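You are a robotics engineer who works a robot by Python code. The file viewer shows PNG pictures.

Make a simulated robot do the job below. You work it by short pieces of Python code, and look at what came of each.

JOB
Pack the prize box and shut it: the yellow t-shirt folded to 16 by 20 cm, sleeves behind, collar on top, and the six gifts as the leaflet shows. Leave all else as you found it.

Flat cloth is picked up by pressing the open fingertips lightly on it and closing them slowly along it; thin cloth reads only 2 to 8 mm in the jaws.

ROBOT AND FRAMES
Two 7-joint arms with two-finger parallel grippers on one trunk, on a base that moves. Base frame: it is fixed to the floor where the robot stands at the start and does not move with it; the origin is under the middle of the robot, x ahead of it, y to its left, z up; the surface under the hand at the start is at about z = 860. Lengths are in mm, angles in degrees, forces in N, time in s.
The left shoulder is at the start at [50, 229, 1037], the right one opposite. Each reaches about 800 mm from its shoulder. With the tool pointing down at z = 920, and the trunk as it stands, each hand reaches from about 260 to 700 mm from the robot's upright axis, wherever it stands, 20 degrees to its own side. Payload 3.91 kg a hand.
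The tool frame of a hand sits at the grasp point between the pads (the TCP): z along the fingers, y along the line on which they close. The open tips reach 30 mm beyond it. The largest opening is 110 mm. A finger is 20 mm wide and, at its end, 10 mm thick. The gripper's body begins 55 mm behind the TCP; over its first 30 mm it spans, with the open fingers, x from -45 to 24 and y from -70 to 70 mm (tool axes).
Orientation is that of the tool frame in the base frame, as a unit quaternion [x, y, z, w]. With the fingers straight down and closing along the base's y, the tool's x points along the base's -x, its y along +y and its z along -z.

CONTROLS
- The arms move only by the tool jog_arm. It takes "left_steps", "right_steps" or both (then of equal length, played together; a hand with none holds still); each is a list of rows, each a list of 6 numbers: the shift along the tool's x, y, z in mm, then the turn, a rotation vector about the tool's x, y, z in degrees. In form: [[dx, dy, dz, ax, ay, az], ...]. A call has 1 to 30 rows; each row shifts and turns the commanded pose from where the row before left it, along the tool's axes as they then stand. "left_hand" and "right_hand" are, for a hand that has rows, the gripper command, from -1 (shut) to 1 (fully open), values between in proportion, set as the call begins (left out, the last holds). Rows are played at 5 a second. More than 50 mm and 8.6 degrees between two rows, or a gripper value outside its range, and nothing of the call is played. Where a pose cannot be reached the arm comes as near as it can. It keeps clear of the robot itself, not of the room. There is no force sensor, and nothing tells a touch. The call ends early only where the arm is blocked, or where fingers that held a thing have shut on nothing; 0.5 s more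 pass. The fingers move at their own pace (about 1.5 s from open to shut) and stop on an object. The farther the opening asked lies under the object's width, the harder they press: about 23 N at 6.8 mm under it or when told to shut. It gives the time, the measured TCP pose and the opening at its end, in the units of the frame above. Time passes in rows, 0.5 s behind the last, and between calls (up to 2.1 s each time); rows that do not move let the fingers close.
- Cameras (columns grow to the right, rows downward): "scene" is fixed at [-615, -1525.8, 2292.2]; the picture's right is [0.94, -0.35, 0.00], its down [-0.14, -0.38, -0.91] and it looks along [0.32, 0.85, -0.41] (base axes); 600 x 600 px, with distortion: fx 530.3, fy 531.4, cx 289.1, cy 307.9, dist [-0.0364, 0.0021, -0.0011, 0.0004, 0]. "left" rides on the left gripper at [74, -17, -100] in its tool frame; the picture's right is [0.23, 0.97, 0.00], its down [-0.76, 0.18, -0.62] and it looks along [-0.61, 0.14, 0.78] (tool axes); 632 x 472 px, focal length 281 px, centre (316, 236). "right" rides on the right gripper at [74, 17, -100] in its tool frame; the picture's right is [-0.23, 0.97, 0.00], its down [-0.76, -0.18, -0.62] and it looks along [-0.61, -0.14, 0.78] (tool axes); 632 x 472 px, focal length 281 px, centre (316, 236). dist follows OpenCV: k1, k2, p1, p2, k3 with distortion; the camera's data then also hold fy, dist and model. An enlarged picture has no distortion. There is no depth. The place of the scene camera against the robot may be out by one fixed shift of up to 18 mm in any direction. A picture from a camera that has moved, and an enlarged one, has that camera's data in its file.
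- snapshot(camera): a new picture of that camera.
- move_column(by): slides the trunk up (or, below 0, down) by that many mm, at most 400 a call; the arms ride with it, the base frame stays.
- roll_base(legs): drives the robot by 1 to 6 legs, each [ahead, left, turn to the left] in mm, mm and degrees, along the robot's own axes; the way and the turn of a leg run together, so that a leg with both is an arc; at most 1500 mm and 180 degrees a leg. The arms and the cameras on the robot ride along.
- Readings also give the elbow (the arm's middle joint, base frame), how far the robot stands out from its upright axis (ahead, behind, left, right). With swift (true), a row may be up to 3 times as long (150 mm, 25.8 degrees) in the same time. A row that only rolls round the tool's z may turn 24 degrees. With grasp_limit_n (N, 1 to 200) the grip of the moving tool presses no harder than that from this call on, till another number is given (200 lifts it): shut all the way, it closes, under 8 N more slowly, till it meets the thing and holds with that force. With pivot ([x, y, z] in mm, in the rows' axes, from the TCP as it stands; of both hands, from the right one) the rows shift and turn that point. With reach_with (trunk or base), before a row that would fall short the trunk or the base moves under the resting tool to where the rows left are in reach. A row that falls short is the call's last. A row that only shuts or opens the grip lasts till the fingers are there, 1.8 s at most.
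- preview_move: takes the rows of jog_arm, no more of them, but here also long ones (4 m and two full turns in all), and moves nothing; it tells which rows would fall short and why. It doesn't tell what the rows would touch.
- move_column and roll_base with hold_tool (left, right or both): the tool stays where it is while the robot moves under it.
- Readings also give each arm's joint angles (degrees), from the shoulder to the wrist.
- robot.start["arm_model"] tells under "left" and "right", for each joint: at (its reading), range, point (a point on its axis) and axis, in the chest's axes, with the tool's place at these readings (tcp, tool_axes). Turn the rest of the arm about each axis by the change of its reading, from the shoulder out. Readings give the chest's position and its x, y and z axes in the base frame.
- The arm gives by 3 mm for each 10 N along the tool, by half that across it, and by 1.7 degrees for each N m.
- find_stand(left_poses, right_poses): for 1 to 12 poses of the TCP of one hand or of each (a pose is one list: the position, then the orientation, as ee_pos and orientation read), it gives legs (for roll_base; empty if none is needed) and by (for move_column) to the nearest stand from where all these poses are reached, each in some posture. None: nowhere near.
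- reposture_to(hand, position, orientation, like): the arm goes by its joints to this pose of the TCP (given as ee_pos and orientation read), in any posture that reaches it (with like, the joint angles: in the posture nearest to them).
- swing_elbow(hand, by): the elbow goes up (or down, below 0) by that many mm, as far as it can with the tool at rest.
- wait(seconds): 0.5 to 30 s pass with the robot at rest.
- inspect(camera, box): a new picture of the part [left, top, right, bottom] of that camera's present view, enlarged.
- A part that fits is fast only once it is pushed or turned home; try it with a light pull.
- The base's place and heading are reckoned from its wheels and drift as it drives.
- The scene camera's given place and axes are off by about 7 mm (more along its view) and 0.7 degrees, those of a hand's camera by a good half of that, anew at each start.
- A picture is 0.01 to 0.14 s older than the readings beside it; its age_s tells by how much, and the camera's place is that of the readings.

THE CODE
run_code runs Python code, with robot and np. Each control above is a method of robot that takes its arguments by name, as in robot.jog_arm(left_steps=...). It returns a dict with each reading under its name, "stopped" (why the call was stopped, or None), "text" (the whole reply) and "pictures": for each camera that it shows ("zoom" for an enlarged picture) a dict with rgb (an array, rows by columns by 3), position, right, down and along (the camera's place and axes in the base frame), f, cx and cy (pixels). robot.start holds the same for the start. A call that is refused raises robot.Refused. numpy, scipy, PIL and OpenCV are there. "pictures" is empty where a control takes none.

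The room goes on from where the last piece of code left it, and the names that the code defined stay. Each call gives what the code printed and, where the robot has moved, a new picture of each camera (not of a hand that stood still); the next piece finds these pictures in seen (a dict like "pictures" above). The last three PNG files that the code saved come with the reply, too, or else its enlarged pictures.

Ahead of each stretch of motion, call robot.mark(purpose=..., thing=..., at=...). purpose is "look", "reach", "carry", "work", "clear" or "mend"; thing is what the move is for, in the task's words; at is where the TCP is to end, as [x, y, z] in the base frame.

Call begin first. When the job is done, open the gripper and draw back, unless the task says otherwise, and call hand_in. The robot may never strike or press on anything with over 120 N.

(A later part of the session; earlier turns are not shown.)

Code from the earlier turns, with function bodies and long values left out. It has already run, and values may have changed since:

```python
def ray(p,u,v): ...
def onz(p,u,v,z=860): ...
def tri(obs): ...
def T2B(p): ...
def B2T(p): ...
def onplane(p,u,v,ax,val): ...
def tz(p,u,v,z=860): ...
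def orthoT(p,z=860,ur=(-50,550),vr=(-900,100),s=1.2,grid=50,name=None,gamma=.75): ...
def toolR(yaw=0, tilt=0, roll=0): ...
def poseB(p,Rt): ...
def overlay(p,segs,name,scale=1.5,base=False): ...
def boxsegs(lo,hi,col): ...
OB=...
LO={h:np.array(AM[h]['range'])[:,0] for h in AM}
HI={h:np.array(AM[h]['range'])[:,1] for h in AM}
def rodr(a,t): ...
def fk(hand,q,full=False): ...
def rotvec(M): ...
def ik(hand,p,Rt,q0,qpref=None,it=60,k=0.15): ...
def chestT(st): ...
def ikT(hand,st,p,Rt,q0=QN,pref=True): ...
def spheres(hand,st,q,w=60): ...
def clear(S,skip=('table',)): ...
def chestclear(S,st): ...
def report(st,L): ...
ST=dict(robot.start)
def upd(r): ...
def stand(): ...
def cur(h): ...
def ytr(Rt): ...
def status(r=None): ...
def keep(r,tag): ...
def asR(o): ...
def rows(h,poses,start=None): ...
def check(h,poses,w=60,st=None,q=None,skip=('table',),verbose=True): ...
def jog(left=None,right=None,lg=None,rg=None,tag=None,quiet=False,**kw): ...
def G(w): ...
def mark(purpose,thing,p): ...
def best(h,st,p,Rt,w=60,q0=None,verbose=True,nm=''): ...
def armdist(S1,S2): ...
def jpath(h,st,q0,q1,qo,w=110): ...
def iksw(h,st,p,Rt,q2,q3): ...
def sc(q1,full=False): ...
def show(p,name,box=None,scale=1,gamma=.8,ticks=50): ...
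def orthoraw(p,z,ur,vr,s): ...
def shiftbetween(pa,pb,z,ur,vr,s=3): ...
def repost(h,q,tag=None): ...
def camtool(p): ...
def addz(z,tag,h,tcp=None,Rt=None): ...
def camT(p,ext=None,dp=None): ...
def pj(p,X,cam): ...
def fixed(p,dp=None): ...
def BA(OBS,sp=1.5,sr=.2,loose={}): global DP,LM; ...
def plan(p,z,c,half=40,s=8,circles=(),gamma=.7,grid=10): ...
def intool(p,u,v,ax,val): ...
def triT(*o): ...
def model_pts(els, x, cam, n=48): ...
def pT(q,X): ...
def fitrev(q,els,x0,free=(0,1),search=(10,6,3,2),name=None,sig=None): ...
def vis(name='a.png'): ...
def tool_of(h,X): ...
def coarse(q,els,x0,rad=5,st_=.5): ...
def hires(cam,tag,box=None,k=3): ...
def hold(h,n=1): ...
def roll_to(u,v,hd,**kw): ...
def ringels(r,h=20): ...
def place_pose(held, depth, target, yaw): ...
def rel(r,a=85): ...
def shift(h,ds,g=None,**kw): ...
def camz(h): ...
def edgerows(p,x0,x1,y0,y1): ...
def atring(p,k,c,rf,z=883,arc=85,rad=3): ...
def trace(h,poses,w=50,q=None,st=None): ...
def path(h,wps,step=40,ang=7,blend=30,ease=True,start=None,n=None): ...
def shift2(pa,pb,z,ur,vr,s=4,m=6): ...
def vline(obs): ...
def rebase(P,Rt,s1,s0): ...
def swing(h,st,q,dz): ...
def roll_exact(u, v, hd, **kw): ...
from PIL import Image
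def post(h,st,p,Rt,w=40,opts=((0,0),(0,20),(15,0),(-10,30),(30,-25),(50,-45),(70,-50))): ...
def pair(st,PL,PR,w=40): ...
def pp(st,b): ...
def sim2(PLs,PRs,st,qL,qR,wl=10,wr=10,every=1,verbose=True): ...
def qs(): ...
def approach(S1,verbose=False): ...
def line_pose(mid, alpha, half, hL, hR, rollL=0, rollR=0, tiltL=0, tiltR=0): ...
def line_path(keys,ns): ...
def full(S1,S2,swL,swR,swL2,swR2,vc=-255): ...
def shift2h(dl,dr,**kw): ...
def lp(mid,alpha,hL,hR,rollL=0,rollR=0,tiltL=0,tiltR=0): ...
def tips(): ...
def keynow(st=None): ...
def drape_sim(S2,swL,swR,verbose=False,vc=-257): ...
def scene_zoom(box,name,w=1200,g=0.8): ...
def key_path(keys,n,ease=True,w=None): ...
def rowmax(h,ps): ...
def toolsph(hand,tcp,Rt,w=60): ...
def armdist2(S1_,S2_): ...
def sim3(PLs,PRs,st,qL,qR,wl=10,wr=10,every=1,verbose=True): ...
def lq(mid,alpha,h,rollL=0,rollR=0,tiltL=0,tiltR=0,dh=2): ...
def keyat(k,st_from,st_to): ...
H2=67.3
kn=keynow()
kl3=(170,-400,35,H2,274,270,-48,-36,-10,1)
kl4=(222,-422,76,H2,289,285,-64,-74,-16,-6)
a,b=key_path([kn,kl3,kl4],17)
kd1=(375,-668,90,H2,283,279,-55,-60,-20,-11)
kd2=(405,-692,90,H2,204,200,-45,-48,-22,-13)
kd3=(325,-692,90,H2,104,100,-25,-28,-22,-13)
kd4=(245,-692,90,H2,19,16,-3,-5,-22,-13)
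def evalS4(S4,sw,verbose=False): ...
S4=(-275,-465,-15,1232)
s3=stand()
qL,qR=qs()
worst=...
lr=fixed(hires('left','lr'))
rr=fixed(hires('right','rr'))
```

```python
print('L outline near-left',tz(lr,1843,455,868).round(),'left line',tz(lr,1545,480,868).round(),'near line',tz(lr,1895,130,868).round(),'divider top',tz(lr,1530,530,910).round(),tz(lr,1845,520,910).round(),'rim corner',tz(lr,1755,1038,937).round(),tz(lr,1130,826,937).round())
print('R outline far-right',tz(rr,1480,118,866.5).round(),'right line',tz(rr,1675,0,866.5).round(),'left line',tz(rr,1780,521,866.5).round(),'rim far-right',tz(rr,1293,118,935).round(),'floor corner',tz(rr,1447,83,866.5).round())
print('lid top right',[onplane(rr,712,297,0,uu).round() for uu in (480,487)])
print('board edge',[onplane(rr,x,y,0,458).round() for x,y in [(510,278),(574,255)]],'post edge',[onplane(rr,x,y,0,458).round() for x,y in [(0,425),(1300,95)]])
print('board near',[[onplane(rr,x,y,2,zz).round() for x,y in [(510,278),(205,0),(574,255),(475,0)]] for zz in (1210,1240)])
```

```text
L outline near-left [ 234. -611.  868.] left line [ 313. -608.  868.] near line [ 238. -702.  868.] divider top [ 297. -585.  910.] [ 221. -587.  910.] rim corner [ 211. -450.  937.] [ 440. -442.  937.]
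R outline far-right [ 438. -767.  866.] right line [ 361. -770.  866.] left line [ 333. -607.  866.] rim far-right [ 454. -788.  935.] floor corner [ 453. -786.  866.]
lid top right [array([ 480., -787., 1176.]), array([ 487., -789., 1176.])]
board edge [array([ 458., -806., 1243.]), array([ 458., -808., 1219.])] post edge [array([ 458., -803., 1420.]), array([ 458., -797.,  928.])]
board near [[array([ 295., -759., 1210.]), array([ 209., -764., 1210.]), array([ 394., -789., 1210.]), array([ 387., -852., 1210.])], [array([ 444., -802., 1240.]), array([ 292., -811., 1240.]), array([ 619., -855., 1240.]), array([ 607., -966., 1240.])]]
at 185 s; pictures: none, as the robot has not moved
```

```python
for k_ in ('post','board','pink','bottles','post2','rackin','boxR'):
    lo_,hi_=OB[k_]; OB[k_]=([lo_[0]+6,lo_[1]+10,lo_[2]],[hi_[0]+6,hi_[1]+10,hi_[2]])
OB['board']=([144,-1700,1215],[501,-810,1247])
kn=keynow()
kd0=(330,-652,85,H2,289,285,-62,-70,-19,-10); kd1=(385,-676,90,H2,268,265,-58,-66,-22,-14); kd1b=(400,-686,90,H2,238,235,-52,-58,-22,-14); kd2=(408,-688,90,H2,208,205,-44,-48,-22,-14)
a,b=key_path([kn,kd0,kd1,kd1b,kd2],14)
_=sim3(a,b,stand(),*qs(),10,10,every=2)
```

```text
0 L [ 264 -542 1167] [ 43  11 -31 119  12 -86 122] [  59 -264 1018] (93, 'ledge', 13) 0 |R [ 225 -675 1159] [ 40   6 -41 117 -22 -91 -50] [ -88 -772 1004] (85, 'post', 12) 98 0 ad 28 12 13
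2 L [ 283 -555 1167] [ 45   8 -32 113   7 -86 125] [  64 -283 1025] (78, 'ledge', 13) 0 |R [ 256 -692 1160] [ 42   8 -38 112 -15 -85 -53] [ -81 -784 1014] (51, 'post', 12) 112 0 ad 29 12 11
4 L [ 309 -571 1167] [ 48   5 -33 105   4 -84 127] [  71 -302 1037] (59, 'ledge', 13) 0 |R [ 293 -710 1160] [ 46   9 -35 104  -8 -80 -56] [ -69 -792 1030] (26, 'post', 12) 125 0 ad 26 12 9
6 L [ 339 -587 1161] [ 51   2 -32  96   4 -80 128] [  77 -318 1049] (42, 'ledge', 13) 0 |R [ 333 -725 1154] [ 50   8 -34  94  -4 -74 -59] [ -55 -794 1047] (20, 'post', 12) 134 0 ad 20 12 9
8 L [ 366 -600 1142] [ 53   0 -31  86   5 -76 128] [  81 -331 1060] (42, 'ledge', 13) 0 |R [ 363 -739 1137] [ 54   7 -34  83  -1 -70 -61] [ -43 -791 1062] (22, 'board', 12) 139 0 ad 17 12 9
10 L [ 382 -608 1111] [ 55  -2 -30  77   9 -75 128] [  83 -342 1068] (49, 'lid2', 16) 0 |R [ 380 -747 1107] [ 58   5 -34  73   4 -72 -66] [ -28 -784 1080] (23, 'post', 7) 142 0 ad 13 12 9
12 L [ 388 -609 1096] [ 56  -3 -28  73  11 -76 127] [  84 -347 1073] (42, 'lid2', 16) 0 |R [ 386 -748 1092] [ 60   4 -34  67   7 -74 -68] [ -19 -777 1093] (24, 'post', 7) 143 0 ad 11 12 9
13 L [ 389 -609 1093] [ 56  -3 -28  72  12 -76 127] [  85 -347 1075] (41, 'ledge', 9) 0 |R [ 386 -748 1089] [ 61   3 -34  66   7 -75 -69] [ -17 -776 1095] (25, 'post', 7) 143 0 ad 11 12 9
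at 185 s; pictures: none, as the robot has not moved
```

```python
kd1=(385,-676,90,H2,268,265,-58,-66,-23,-14); kd1b=(400,-686,90,H2,238,235,-52,-58,-24,-14); kd2=(408,-688,90,H2,208,205,-44,-50,-24,-14)
a,b=key_path([kn,kd0,kd1,kd1b,kd2],14)
r=jog(left=a,right=b); print(keynow().round(1))
ls=fixed(hires('left','ls')); rs=fixed(hires('right','rs'))
show(ls,'a.png',scale=.75,ticks=100,gamma=.55); show(rs,'b.png',scale=.75,ticks=100,gamma=.55)
scene_zoom((440,390,570,540),'c.png');
```

```text
left [ 389.1 -609.4 1092.6] ytr [ 90.1 -24.2 -44. ] w 4.4 q [ 55  -3 -27  73  13 -75 125] elbow [  82. -347. 1070.]
right [ 385.6 -748.8 1088.5] ytr [ 89.9 -13.9 -50.2] w 5.8 q [ 59   4 -34  68   6 -73 -68] elbow [ -22. -779. 1088.]
stand [-273.4 -463.3  -15.  1232.2] t 188.4
[ 408.1 -688.9   89.9   67.2  207.9  204.8  -44.1  -50.2  -24.1  -13.9]
at 189 s; pictures: scene, right, left, a.png, b.png, c.png
```

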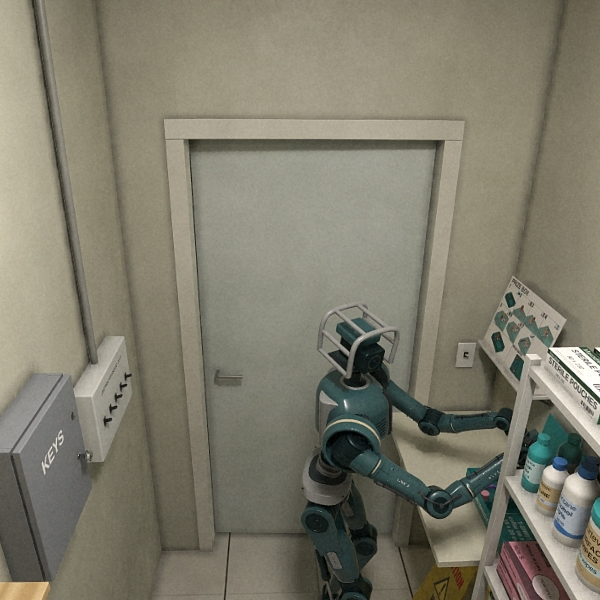

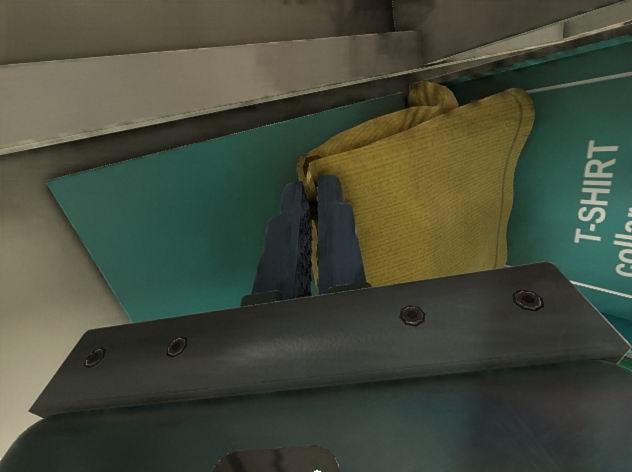

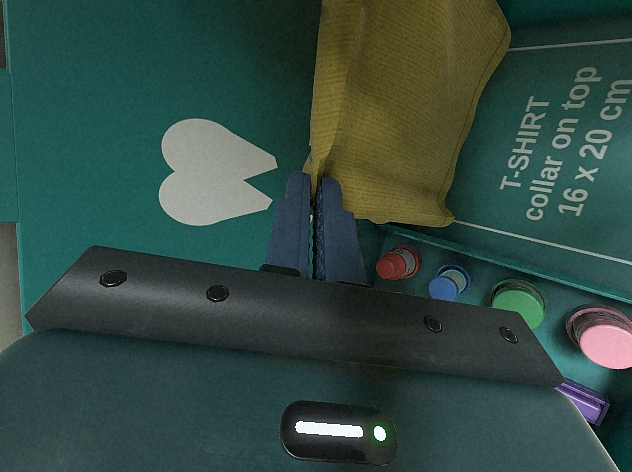

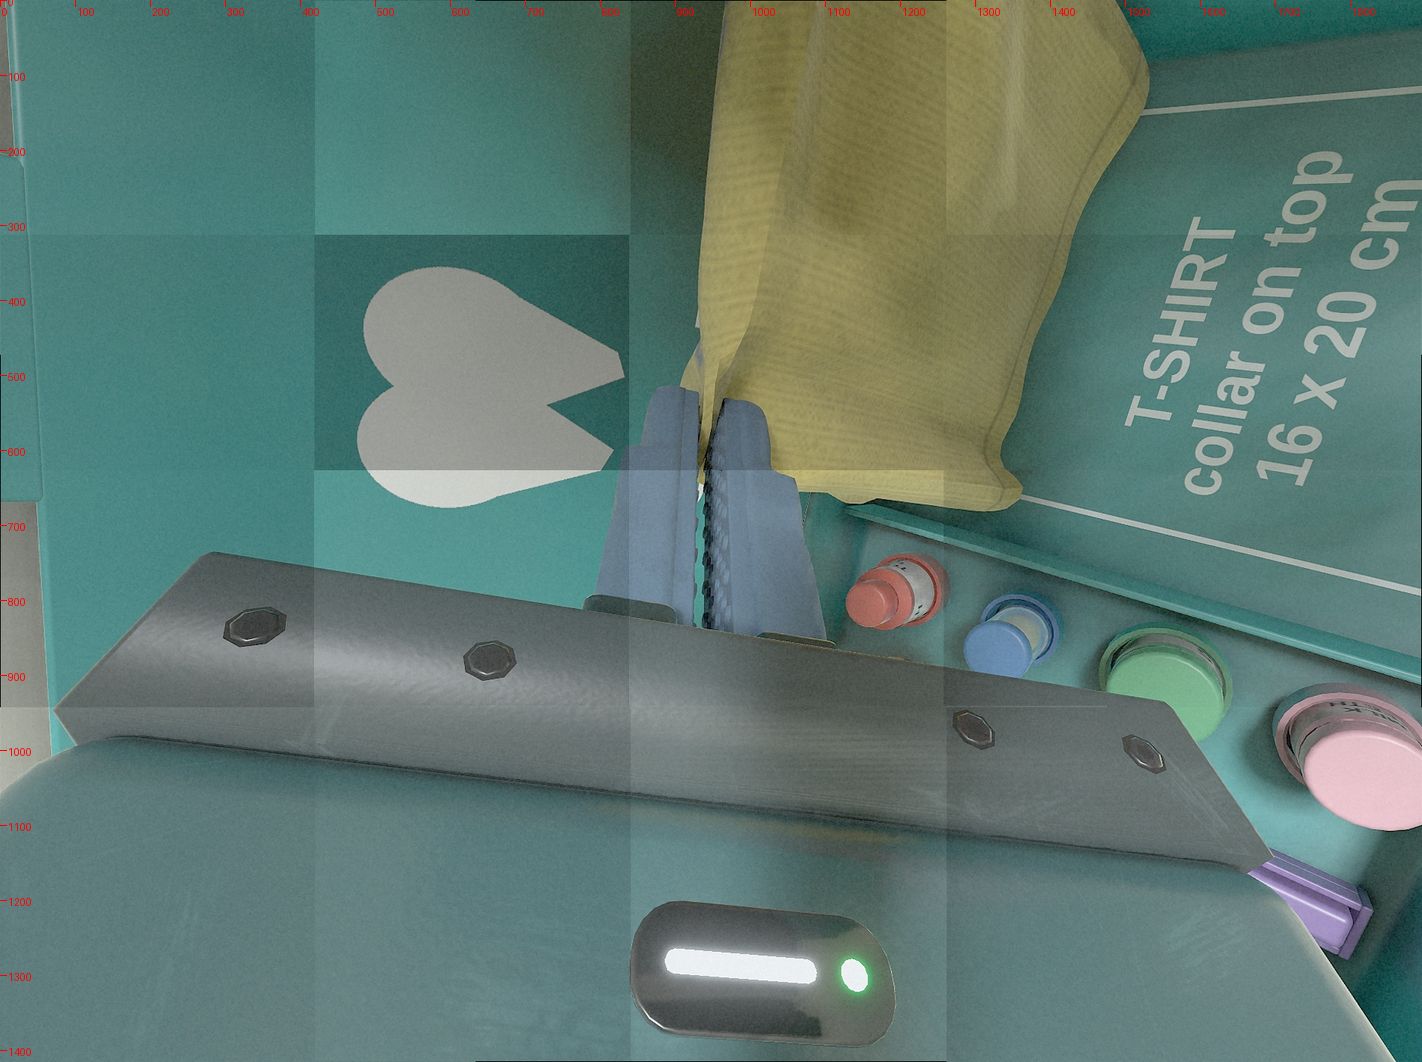

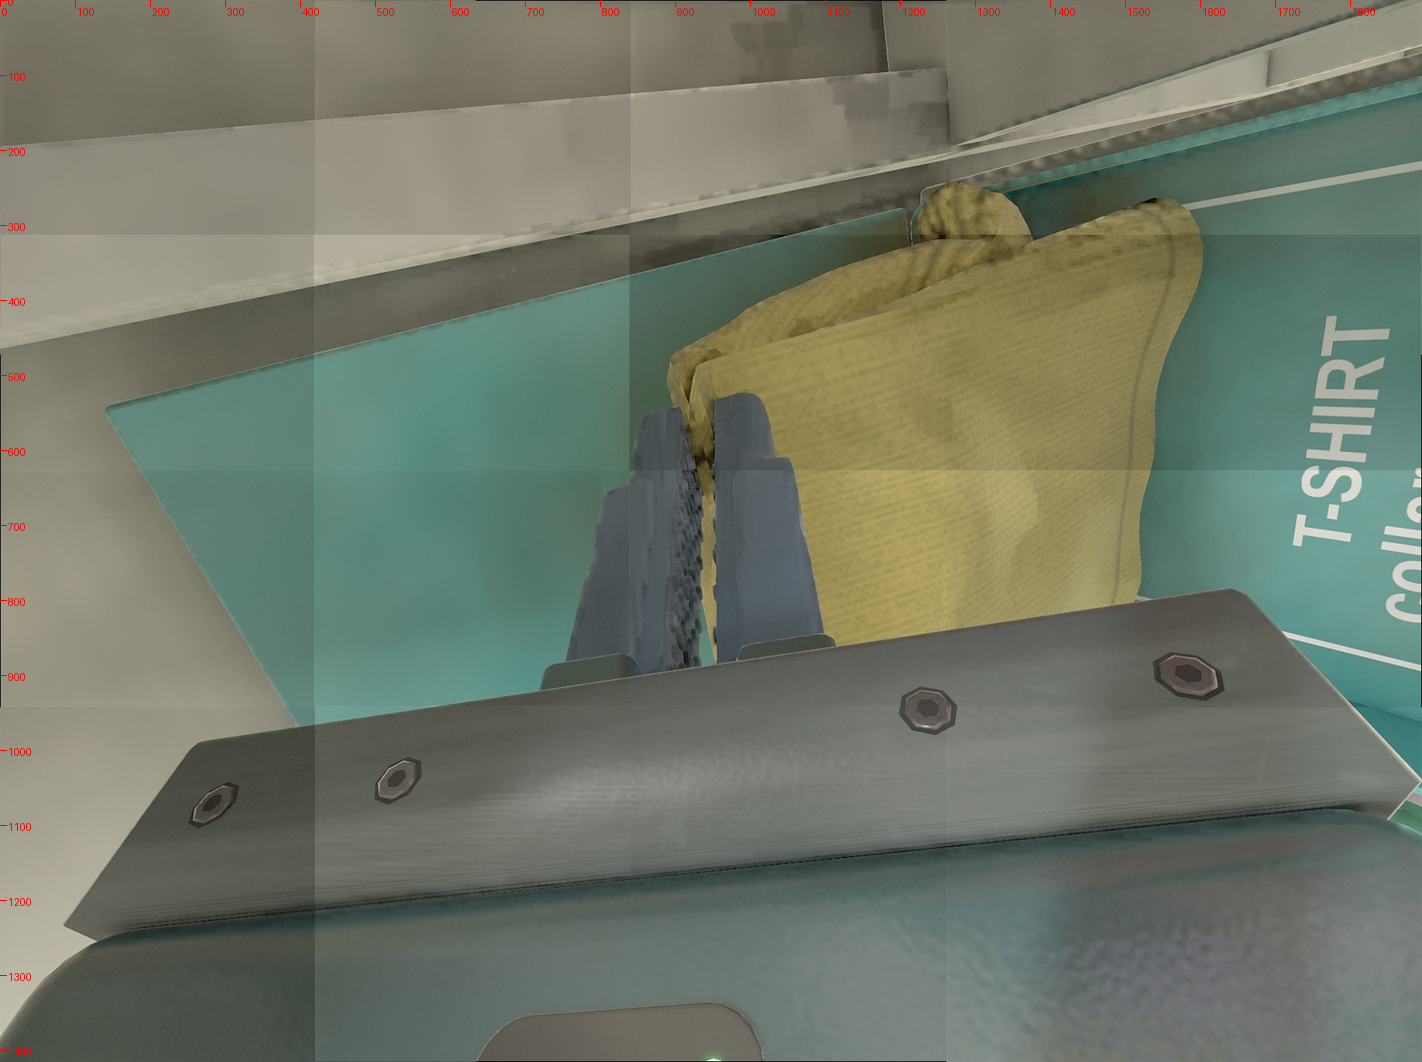

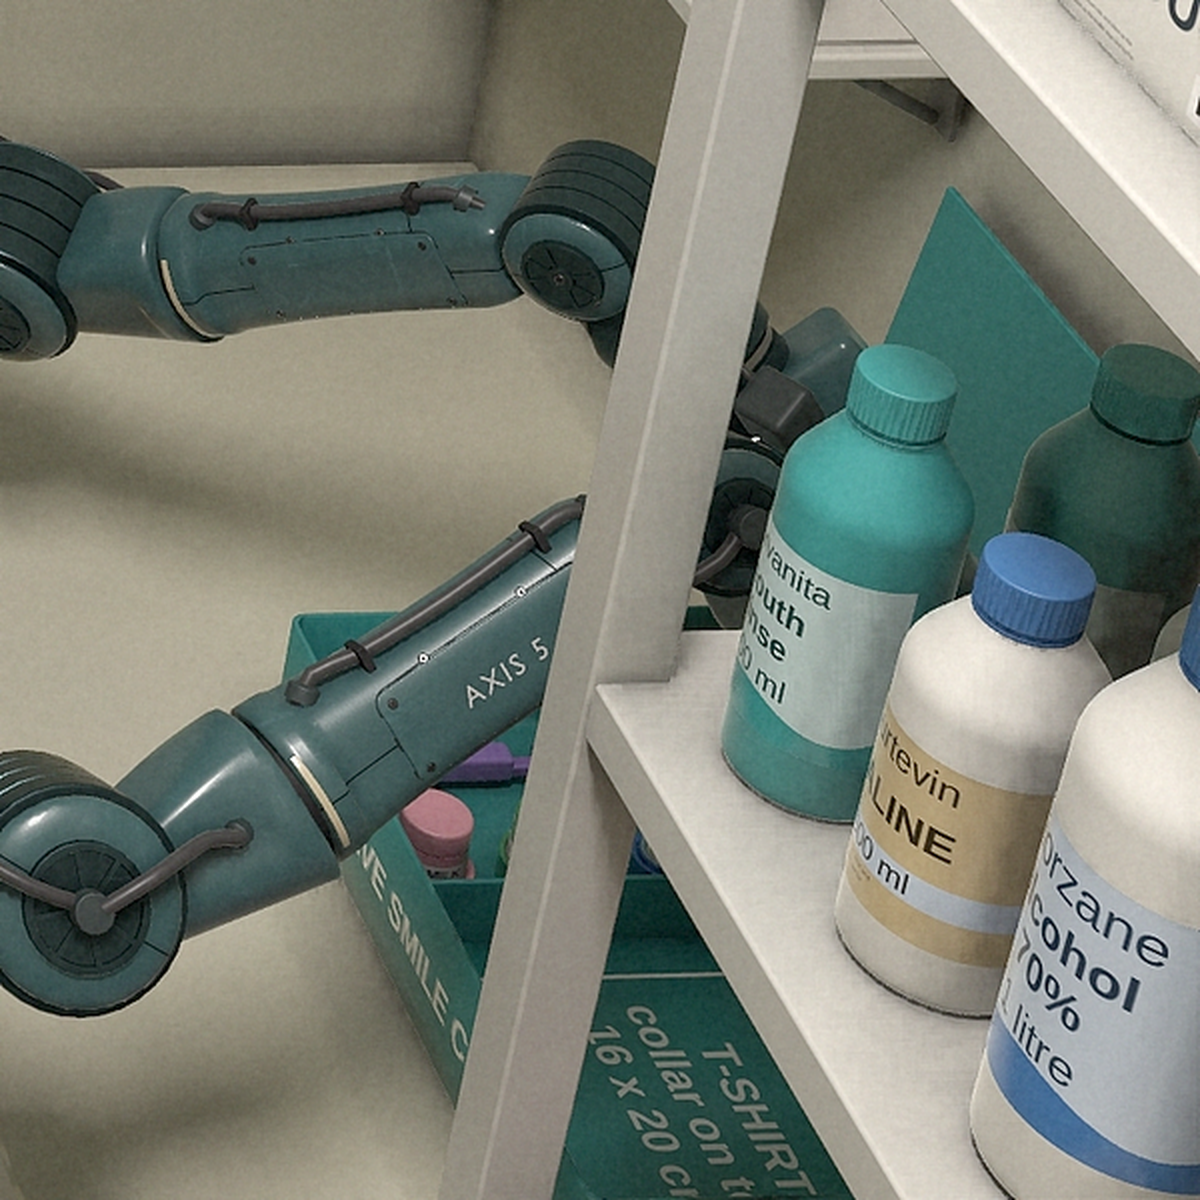

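```python
print('hem right',triT((ls,1530,100),(rs,1590,290)),'hem left',triT((ls,1362,655),(rs,1519,790)))
for zz in (900,935,950): print(zz,'bunch',tz(rs,1270,245,zz).round(),tz(rs,1370,310,zz).round(),'rim corner',tz(rs,1228,250,zz).round(),'left bump',tz(ls,1140,670,zz).round())
print('outline R',tz(rs,1700,256,866.5).round(),tz(rs,1800,868,866.5).round(),'L',tz(ls,1700,133,868).round(),tz(ls,1650,733,868).round())
z=robot.inspect(camera='right',box=[380,60,500,150])['pictures']['zoom']; Image.fromarray(np.clip(255*(z['rgb']/255.)**.6,0,255).astype('u1')).resize((1264,944),Image.LANCZOS).save('a.png')
z=robot.inspect(camera='left',box=[340,170,470,260])['pictures']['zoom']; Image.fromarray(np.clip(255*(z['rgb']/255.)**.6,0,255).astype('u1')).resize((1264,944),Image.LANCZOS).save('b.png')
```

```text
hem right (array([ 375.1, -769.1,  903.2]), array([1., 1.])) hem left (array([ 383.5, -614.6,  878.7]), array([9., 9.]))
900 bunch [ 459. -794.  900.] [ 429. -772.  900.] rim corner [ 474. -795.  900.] left bump [ 442. -588.  900.]
935 bunch [ 435. -794.  935.] [ 409. -775.  935.] rim corner [ 447. -795.  935.] left bump [ 426. -593.  935.]
950 bunch [ 425. -794.  950.] [ 401. -777.  950.] rim corner [ 436. -795.  950.] left bump [ 420. -596.  950.]
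outline R [ 367. -769.  866.] [ 326. -607.  866.] L [ 337. -773.  868.] [ 295. -610.  868.]
at 189 s; pictures: a.png, b.png
```

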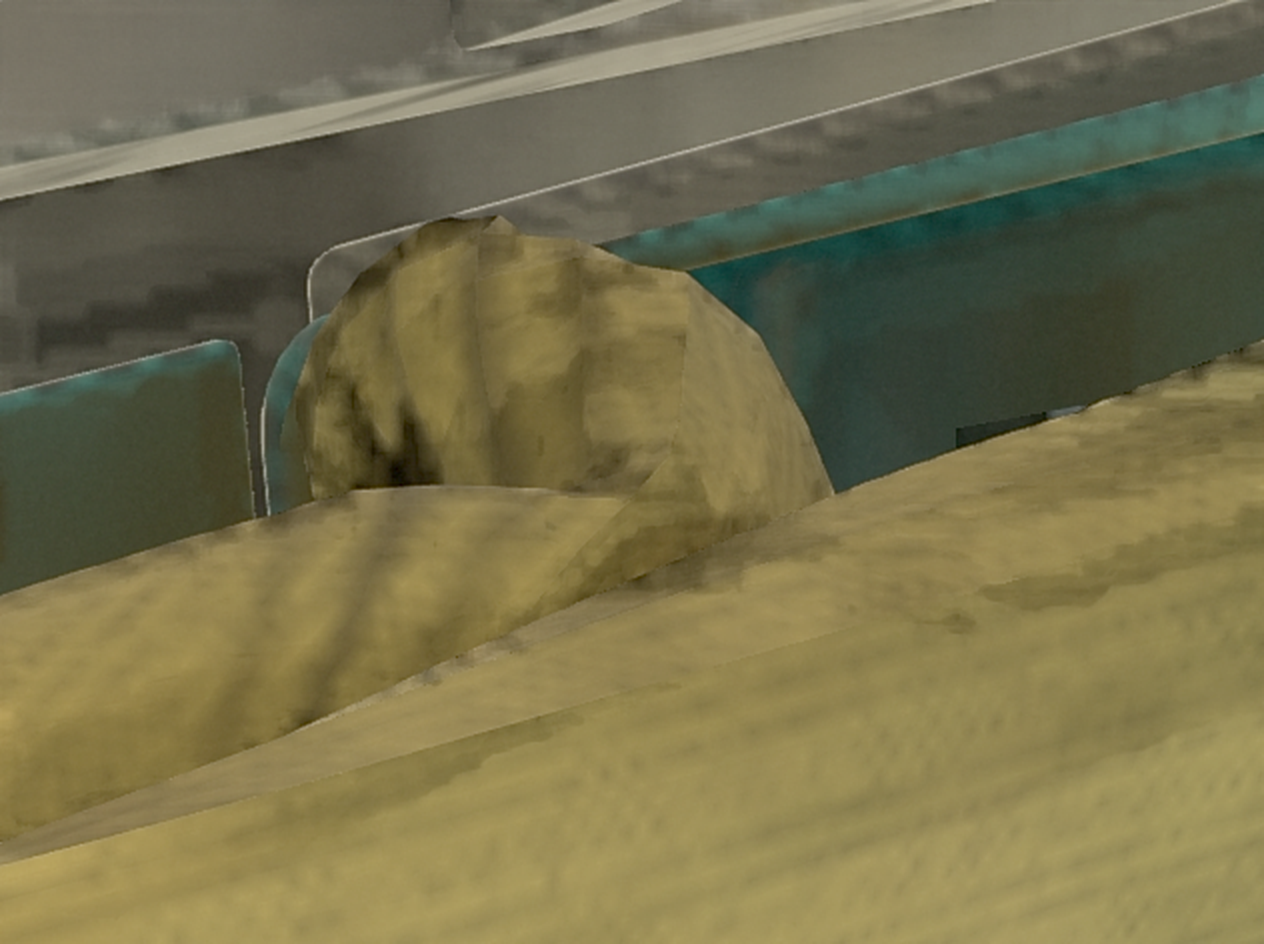

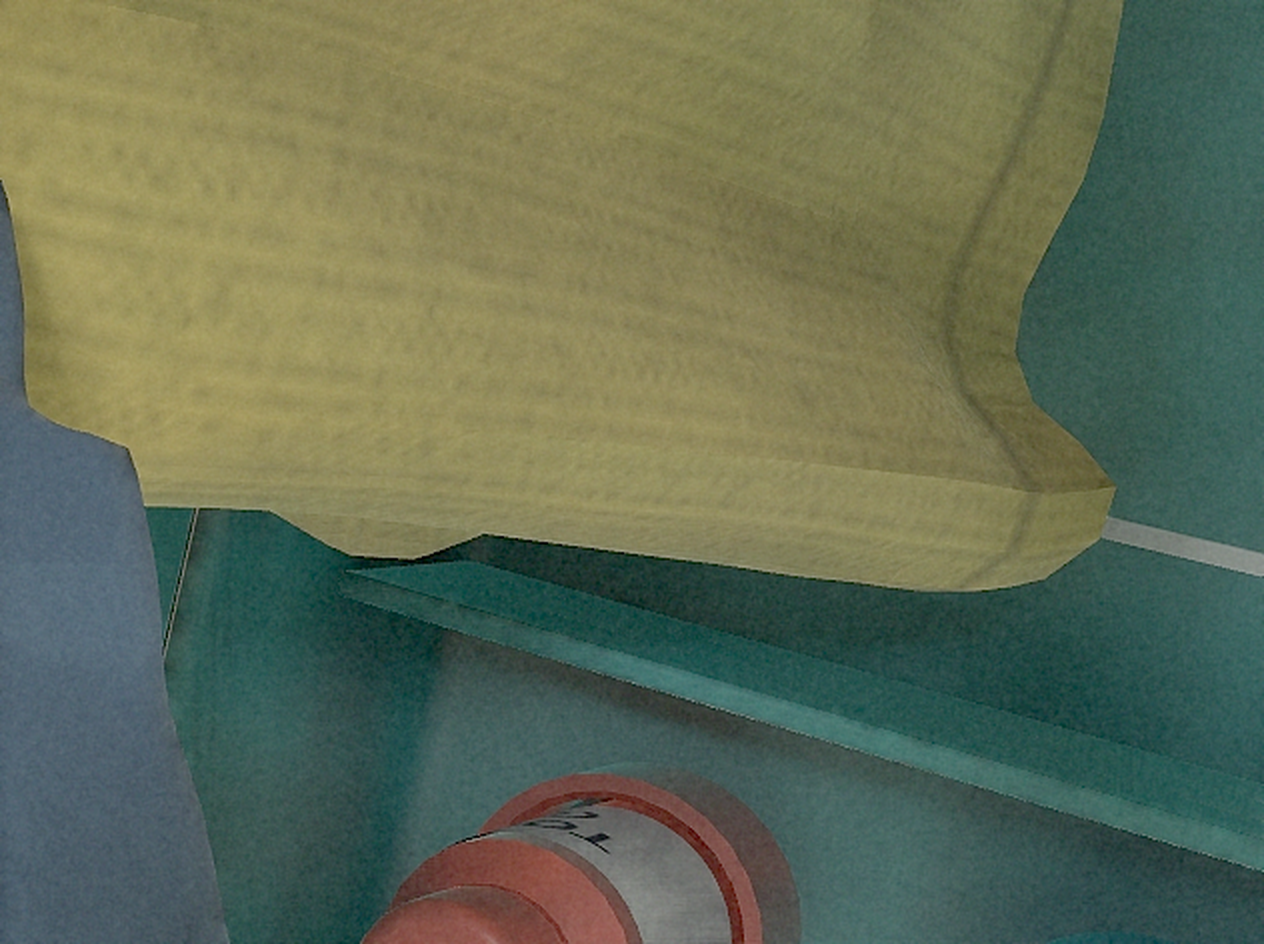

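```python
mark('mend','yellow t-shirt',(345,-688,1095))
kn=keynow()
ke=(362,-686,90,H2,213,210,-42,-48,-24,-14)
a,b=key_path([kn,ke],4)
r=jog(left=a,right=b); print(keynow().round(1))
lt=fixed(hires('left','lt')); rt=fixed(hires('right','rt'))
show(lt,'a.png',box=(800,0,1896,900),scale=1.1,ticks=100,gamma=.55); show(rt,'b.png',box=(800,50,1896,950),scale=1.1,ticks=100,gamma=.55)
```

```text
left [ 343.8 -607.  1098.5] ytr [ 89.5 -23.3 -42.1] w 4.4 q [ 51  -2 -28  84  13 -84 129] elbow [  73. -341. 1053.]
right [ 340.2 -746.5 1094.2] ytr [ 90.  -13.9 -47.8] w 5.8 q [ 55   8 -34  81   7 -83 -68] elbow [ -39. -795. 1068.]
stand [-273.3 -463.3  -15.  1232.2] t 190.0
[ 361.9 -686.4   89.8   67.3  213.1  209.6  -42.   -47.8  -23.6  -13.8]
at 191 s; pictures: scene, right, left, a.png, b.png
```

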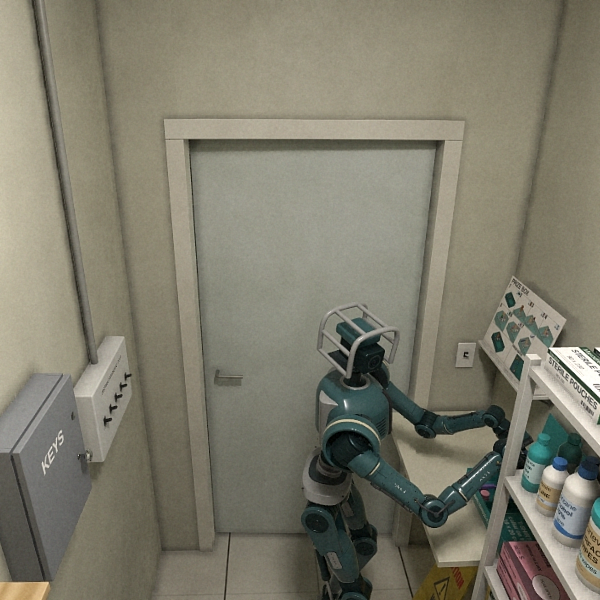

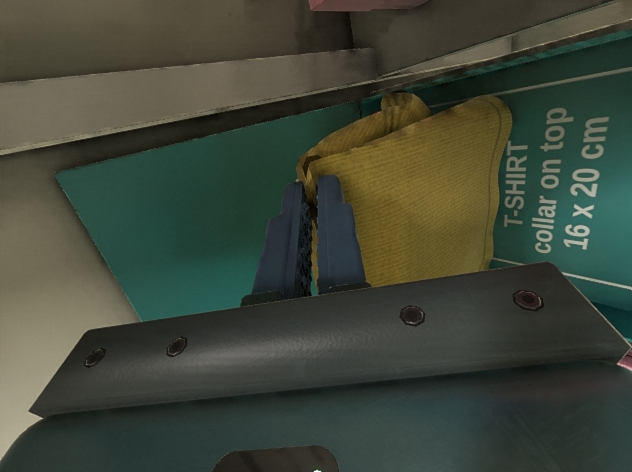

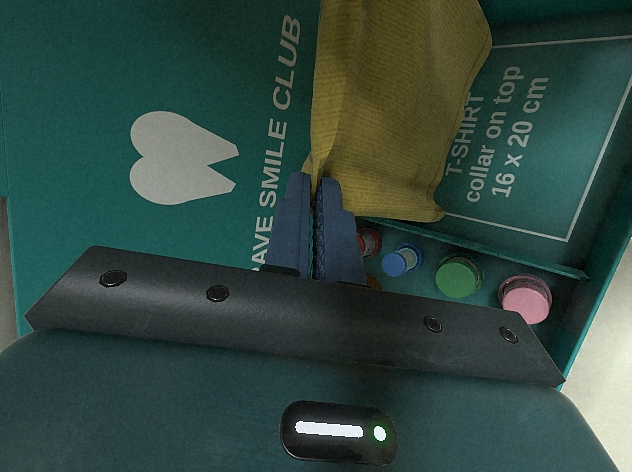

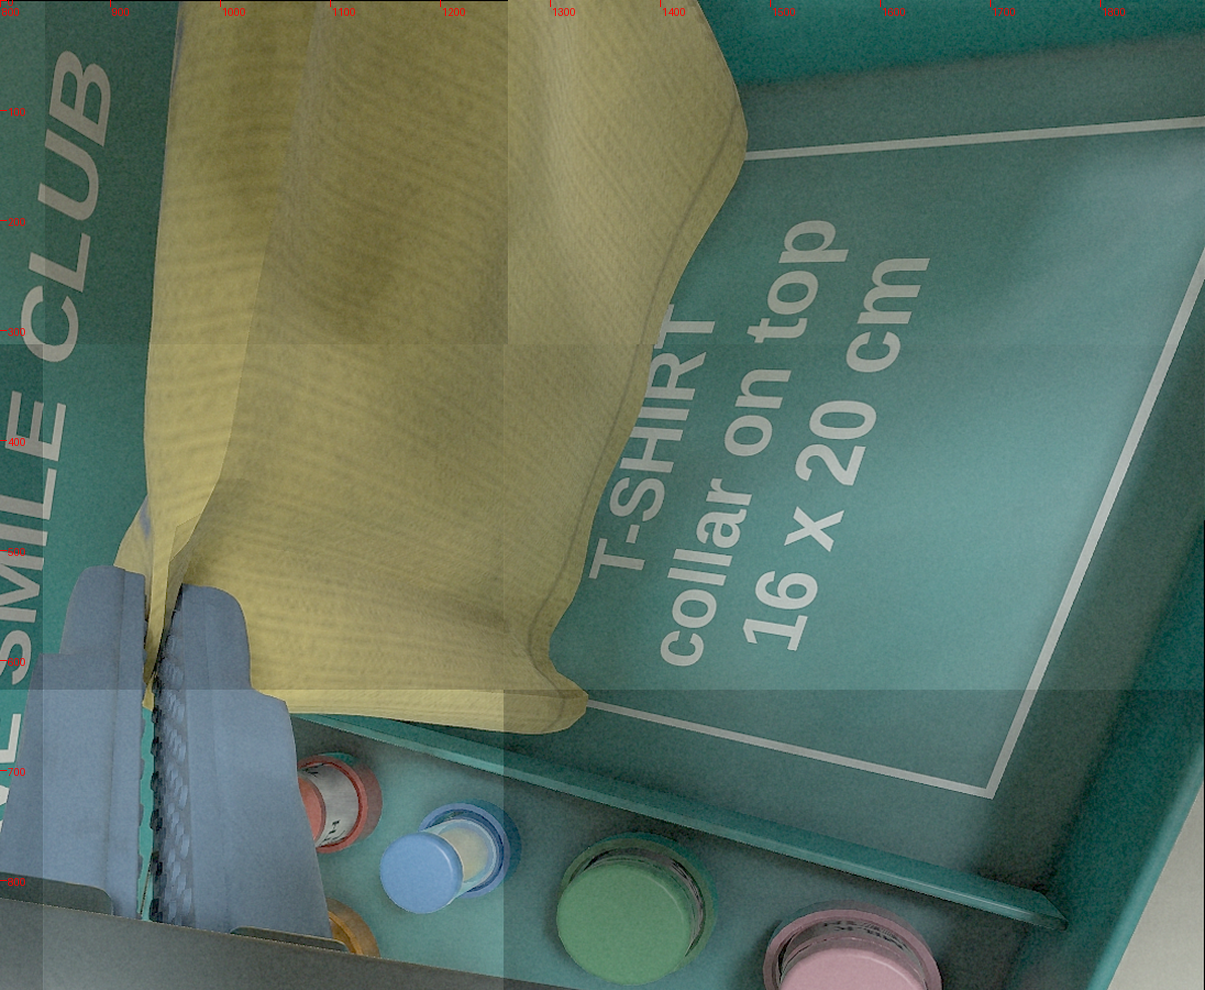

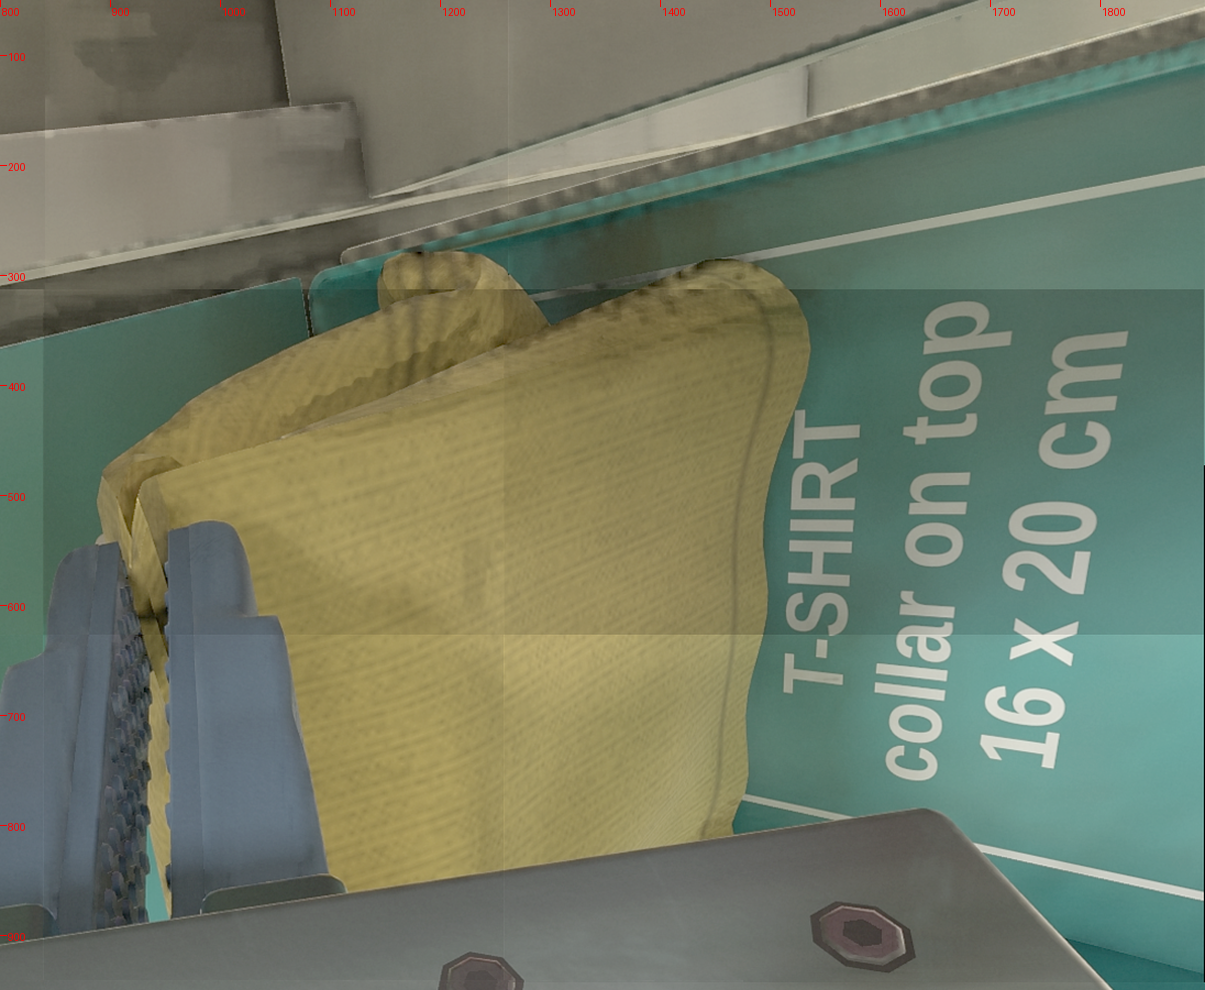

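```python
def cam_zoom(cam,box,name,g=.6,w=1264):
    z=robot.inspect(camera=cam,box=list(box))['pictures']['zoom']; im=np.clip(255*(z['rgb']/255.)**g,0,255).astype('u1')
    Image.fromarray(im).resize((w,int(w*im.shape[0]/im.shape[1])),Image.LANCZOS).save(name); return z
cam_zoom('right',(345,75,450,150),'a.png')
scene_zoom((490,440,590,540),'b.png');
```

```text
at 191 s; pictures: a.png, b.png
```

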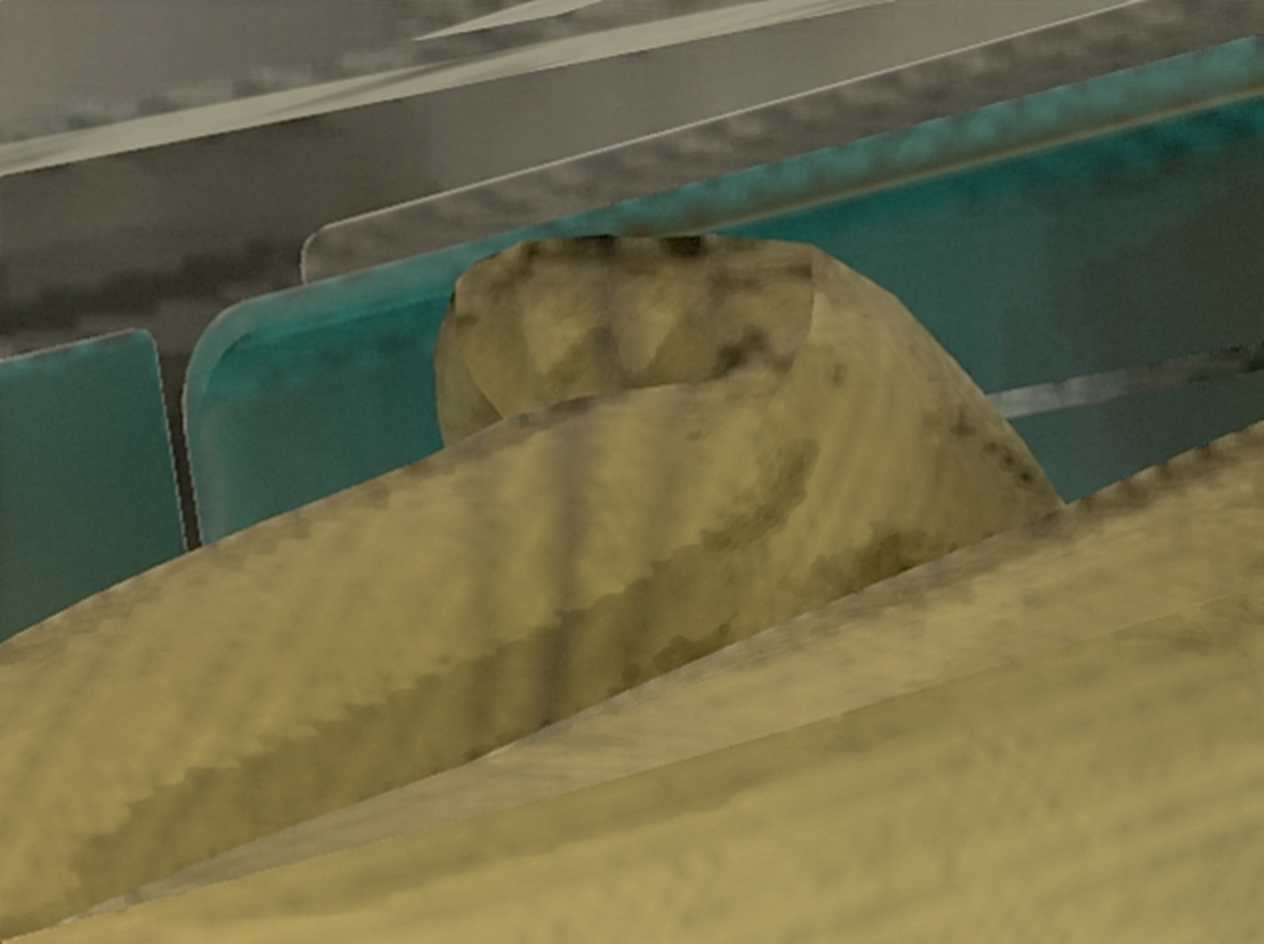

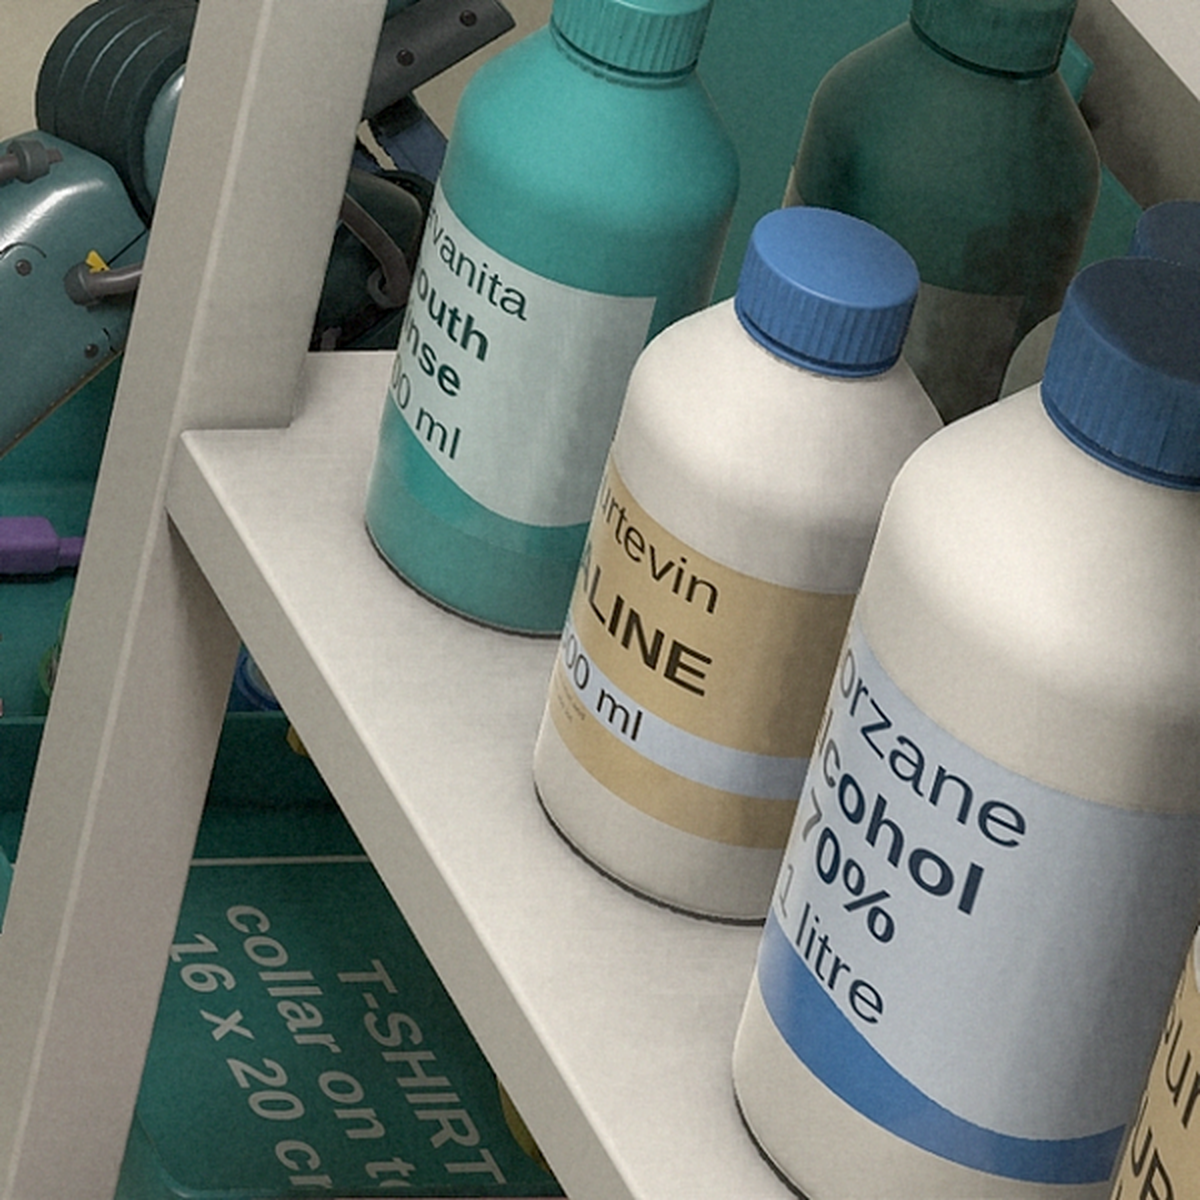

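```python
status()
print(keynow())
qL=fixed(hires('left','layL0')); qR=fixed(hires('right','layR0'))
show(qL,'a.png',scale=1.0) if False else None
import inspect as _i
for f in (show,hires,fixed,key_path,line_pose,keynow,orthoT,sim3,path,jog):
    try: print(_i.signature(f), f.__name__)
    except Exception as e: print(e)
show(qL,'a.png'); show(qR,'b.png')
```

```text
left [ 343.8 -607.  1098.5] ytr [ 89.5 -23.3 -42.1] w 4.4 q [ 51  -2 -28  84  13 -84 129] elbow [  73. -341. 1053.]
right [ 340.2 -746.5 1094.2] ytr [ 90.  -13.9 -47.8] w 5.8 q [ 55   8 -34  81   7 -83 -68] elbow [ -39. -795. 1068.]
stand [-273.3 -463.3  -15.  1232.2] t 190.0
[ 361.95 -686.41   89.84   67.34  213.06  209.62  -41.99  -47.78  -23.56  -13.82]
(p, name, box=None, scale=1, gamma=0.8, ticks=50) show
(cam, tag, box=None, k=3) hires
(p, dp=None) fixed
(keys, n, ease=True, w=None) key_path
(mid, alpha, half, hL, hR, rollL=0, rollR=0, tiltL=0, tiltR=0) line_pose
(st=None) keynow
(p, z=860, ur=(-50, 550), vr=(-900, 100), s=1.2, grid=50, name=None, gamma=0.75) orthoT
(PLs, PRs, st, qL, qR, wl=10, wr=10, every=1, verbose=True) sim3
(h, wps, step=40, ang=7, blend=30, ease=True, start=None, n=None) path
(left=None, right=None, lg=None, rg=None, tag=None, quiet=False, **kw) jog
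at 191 s; pictures: a.png, b.png
```

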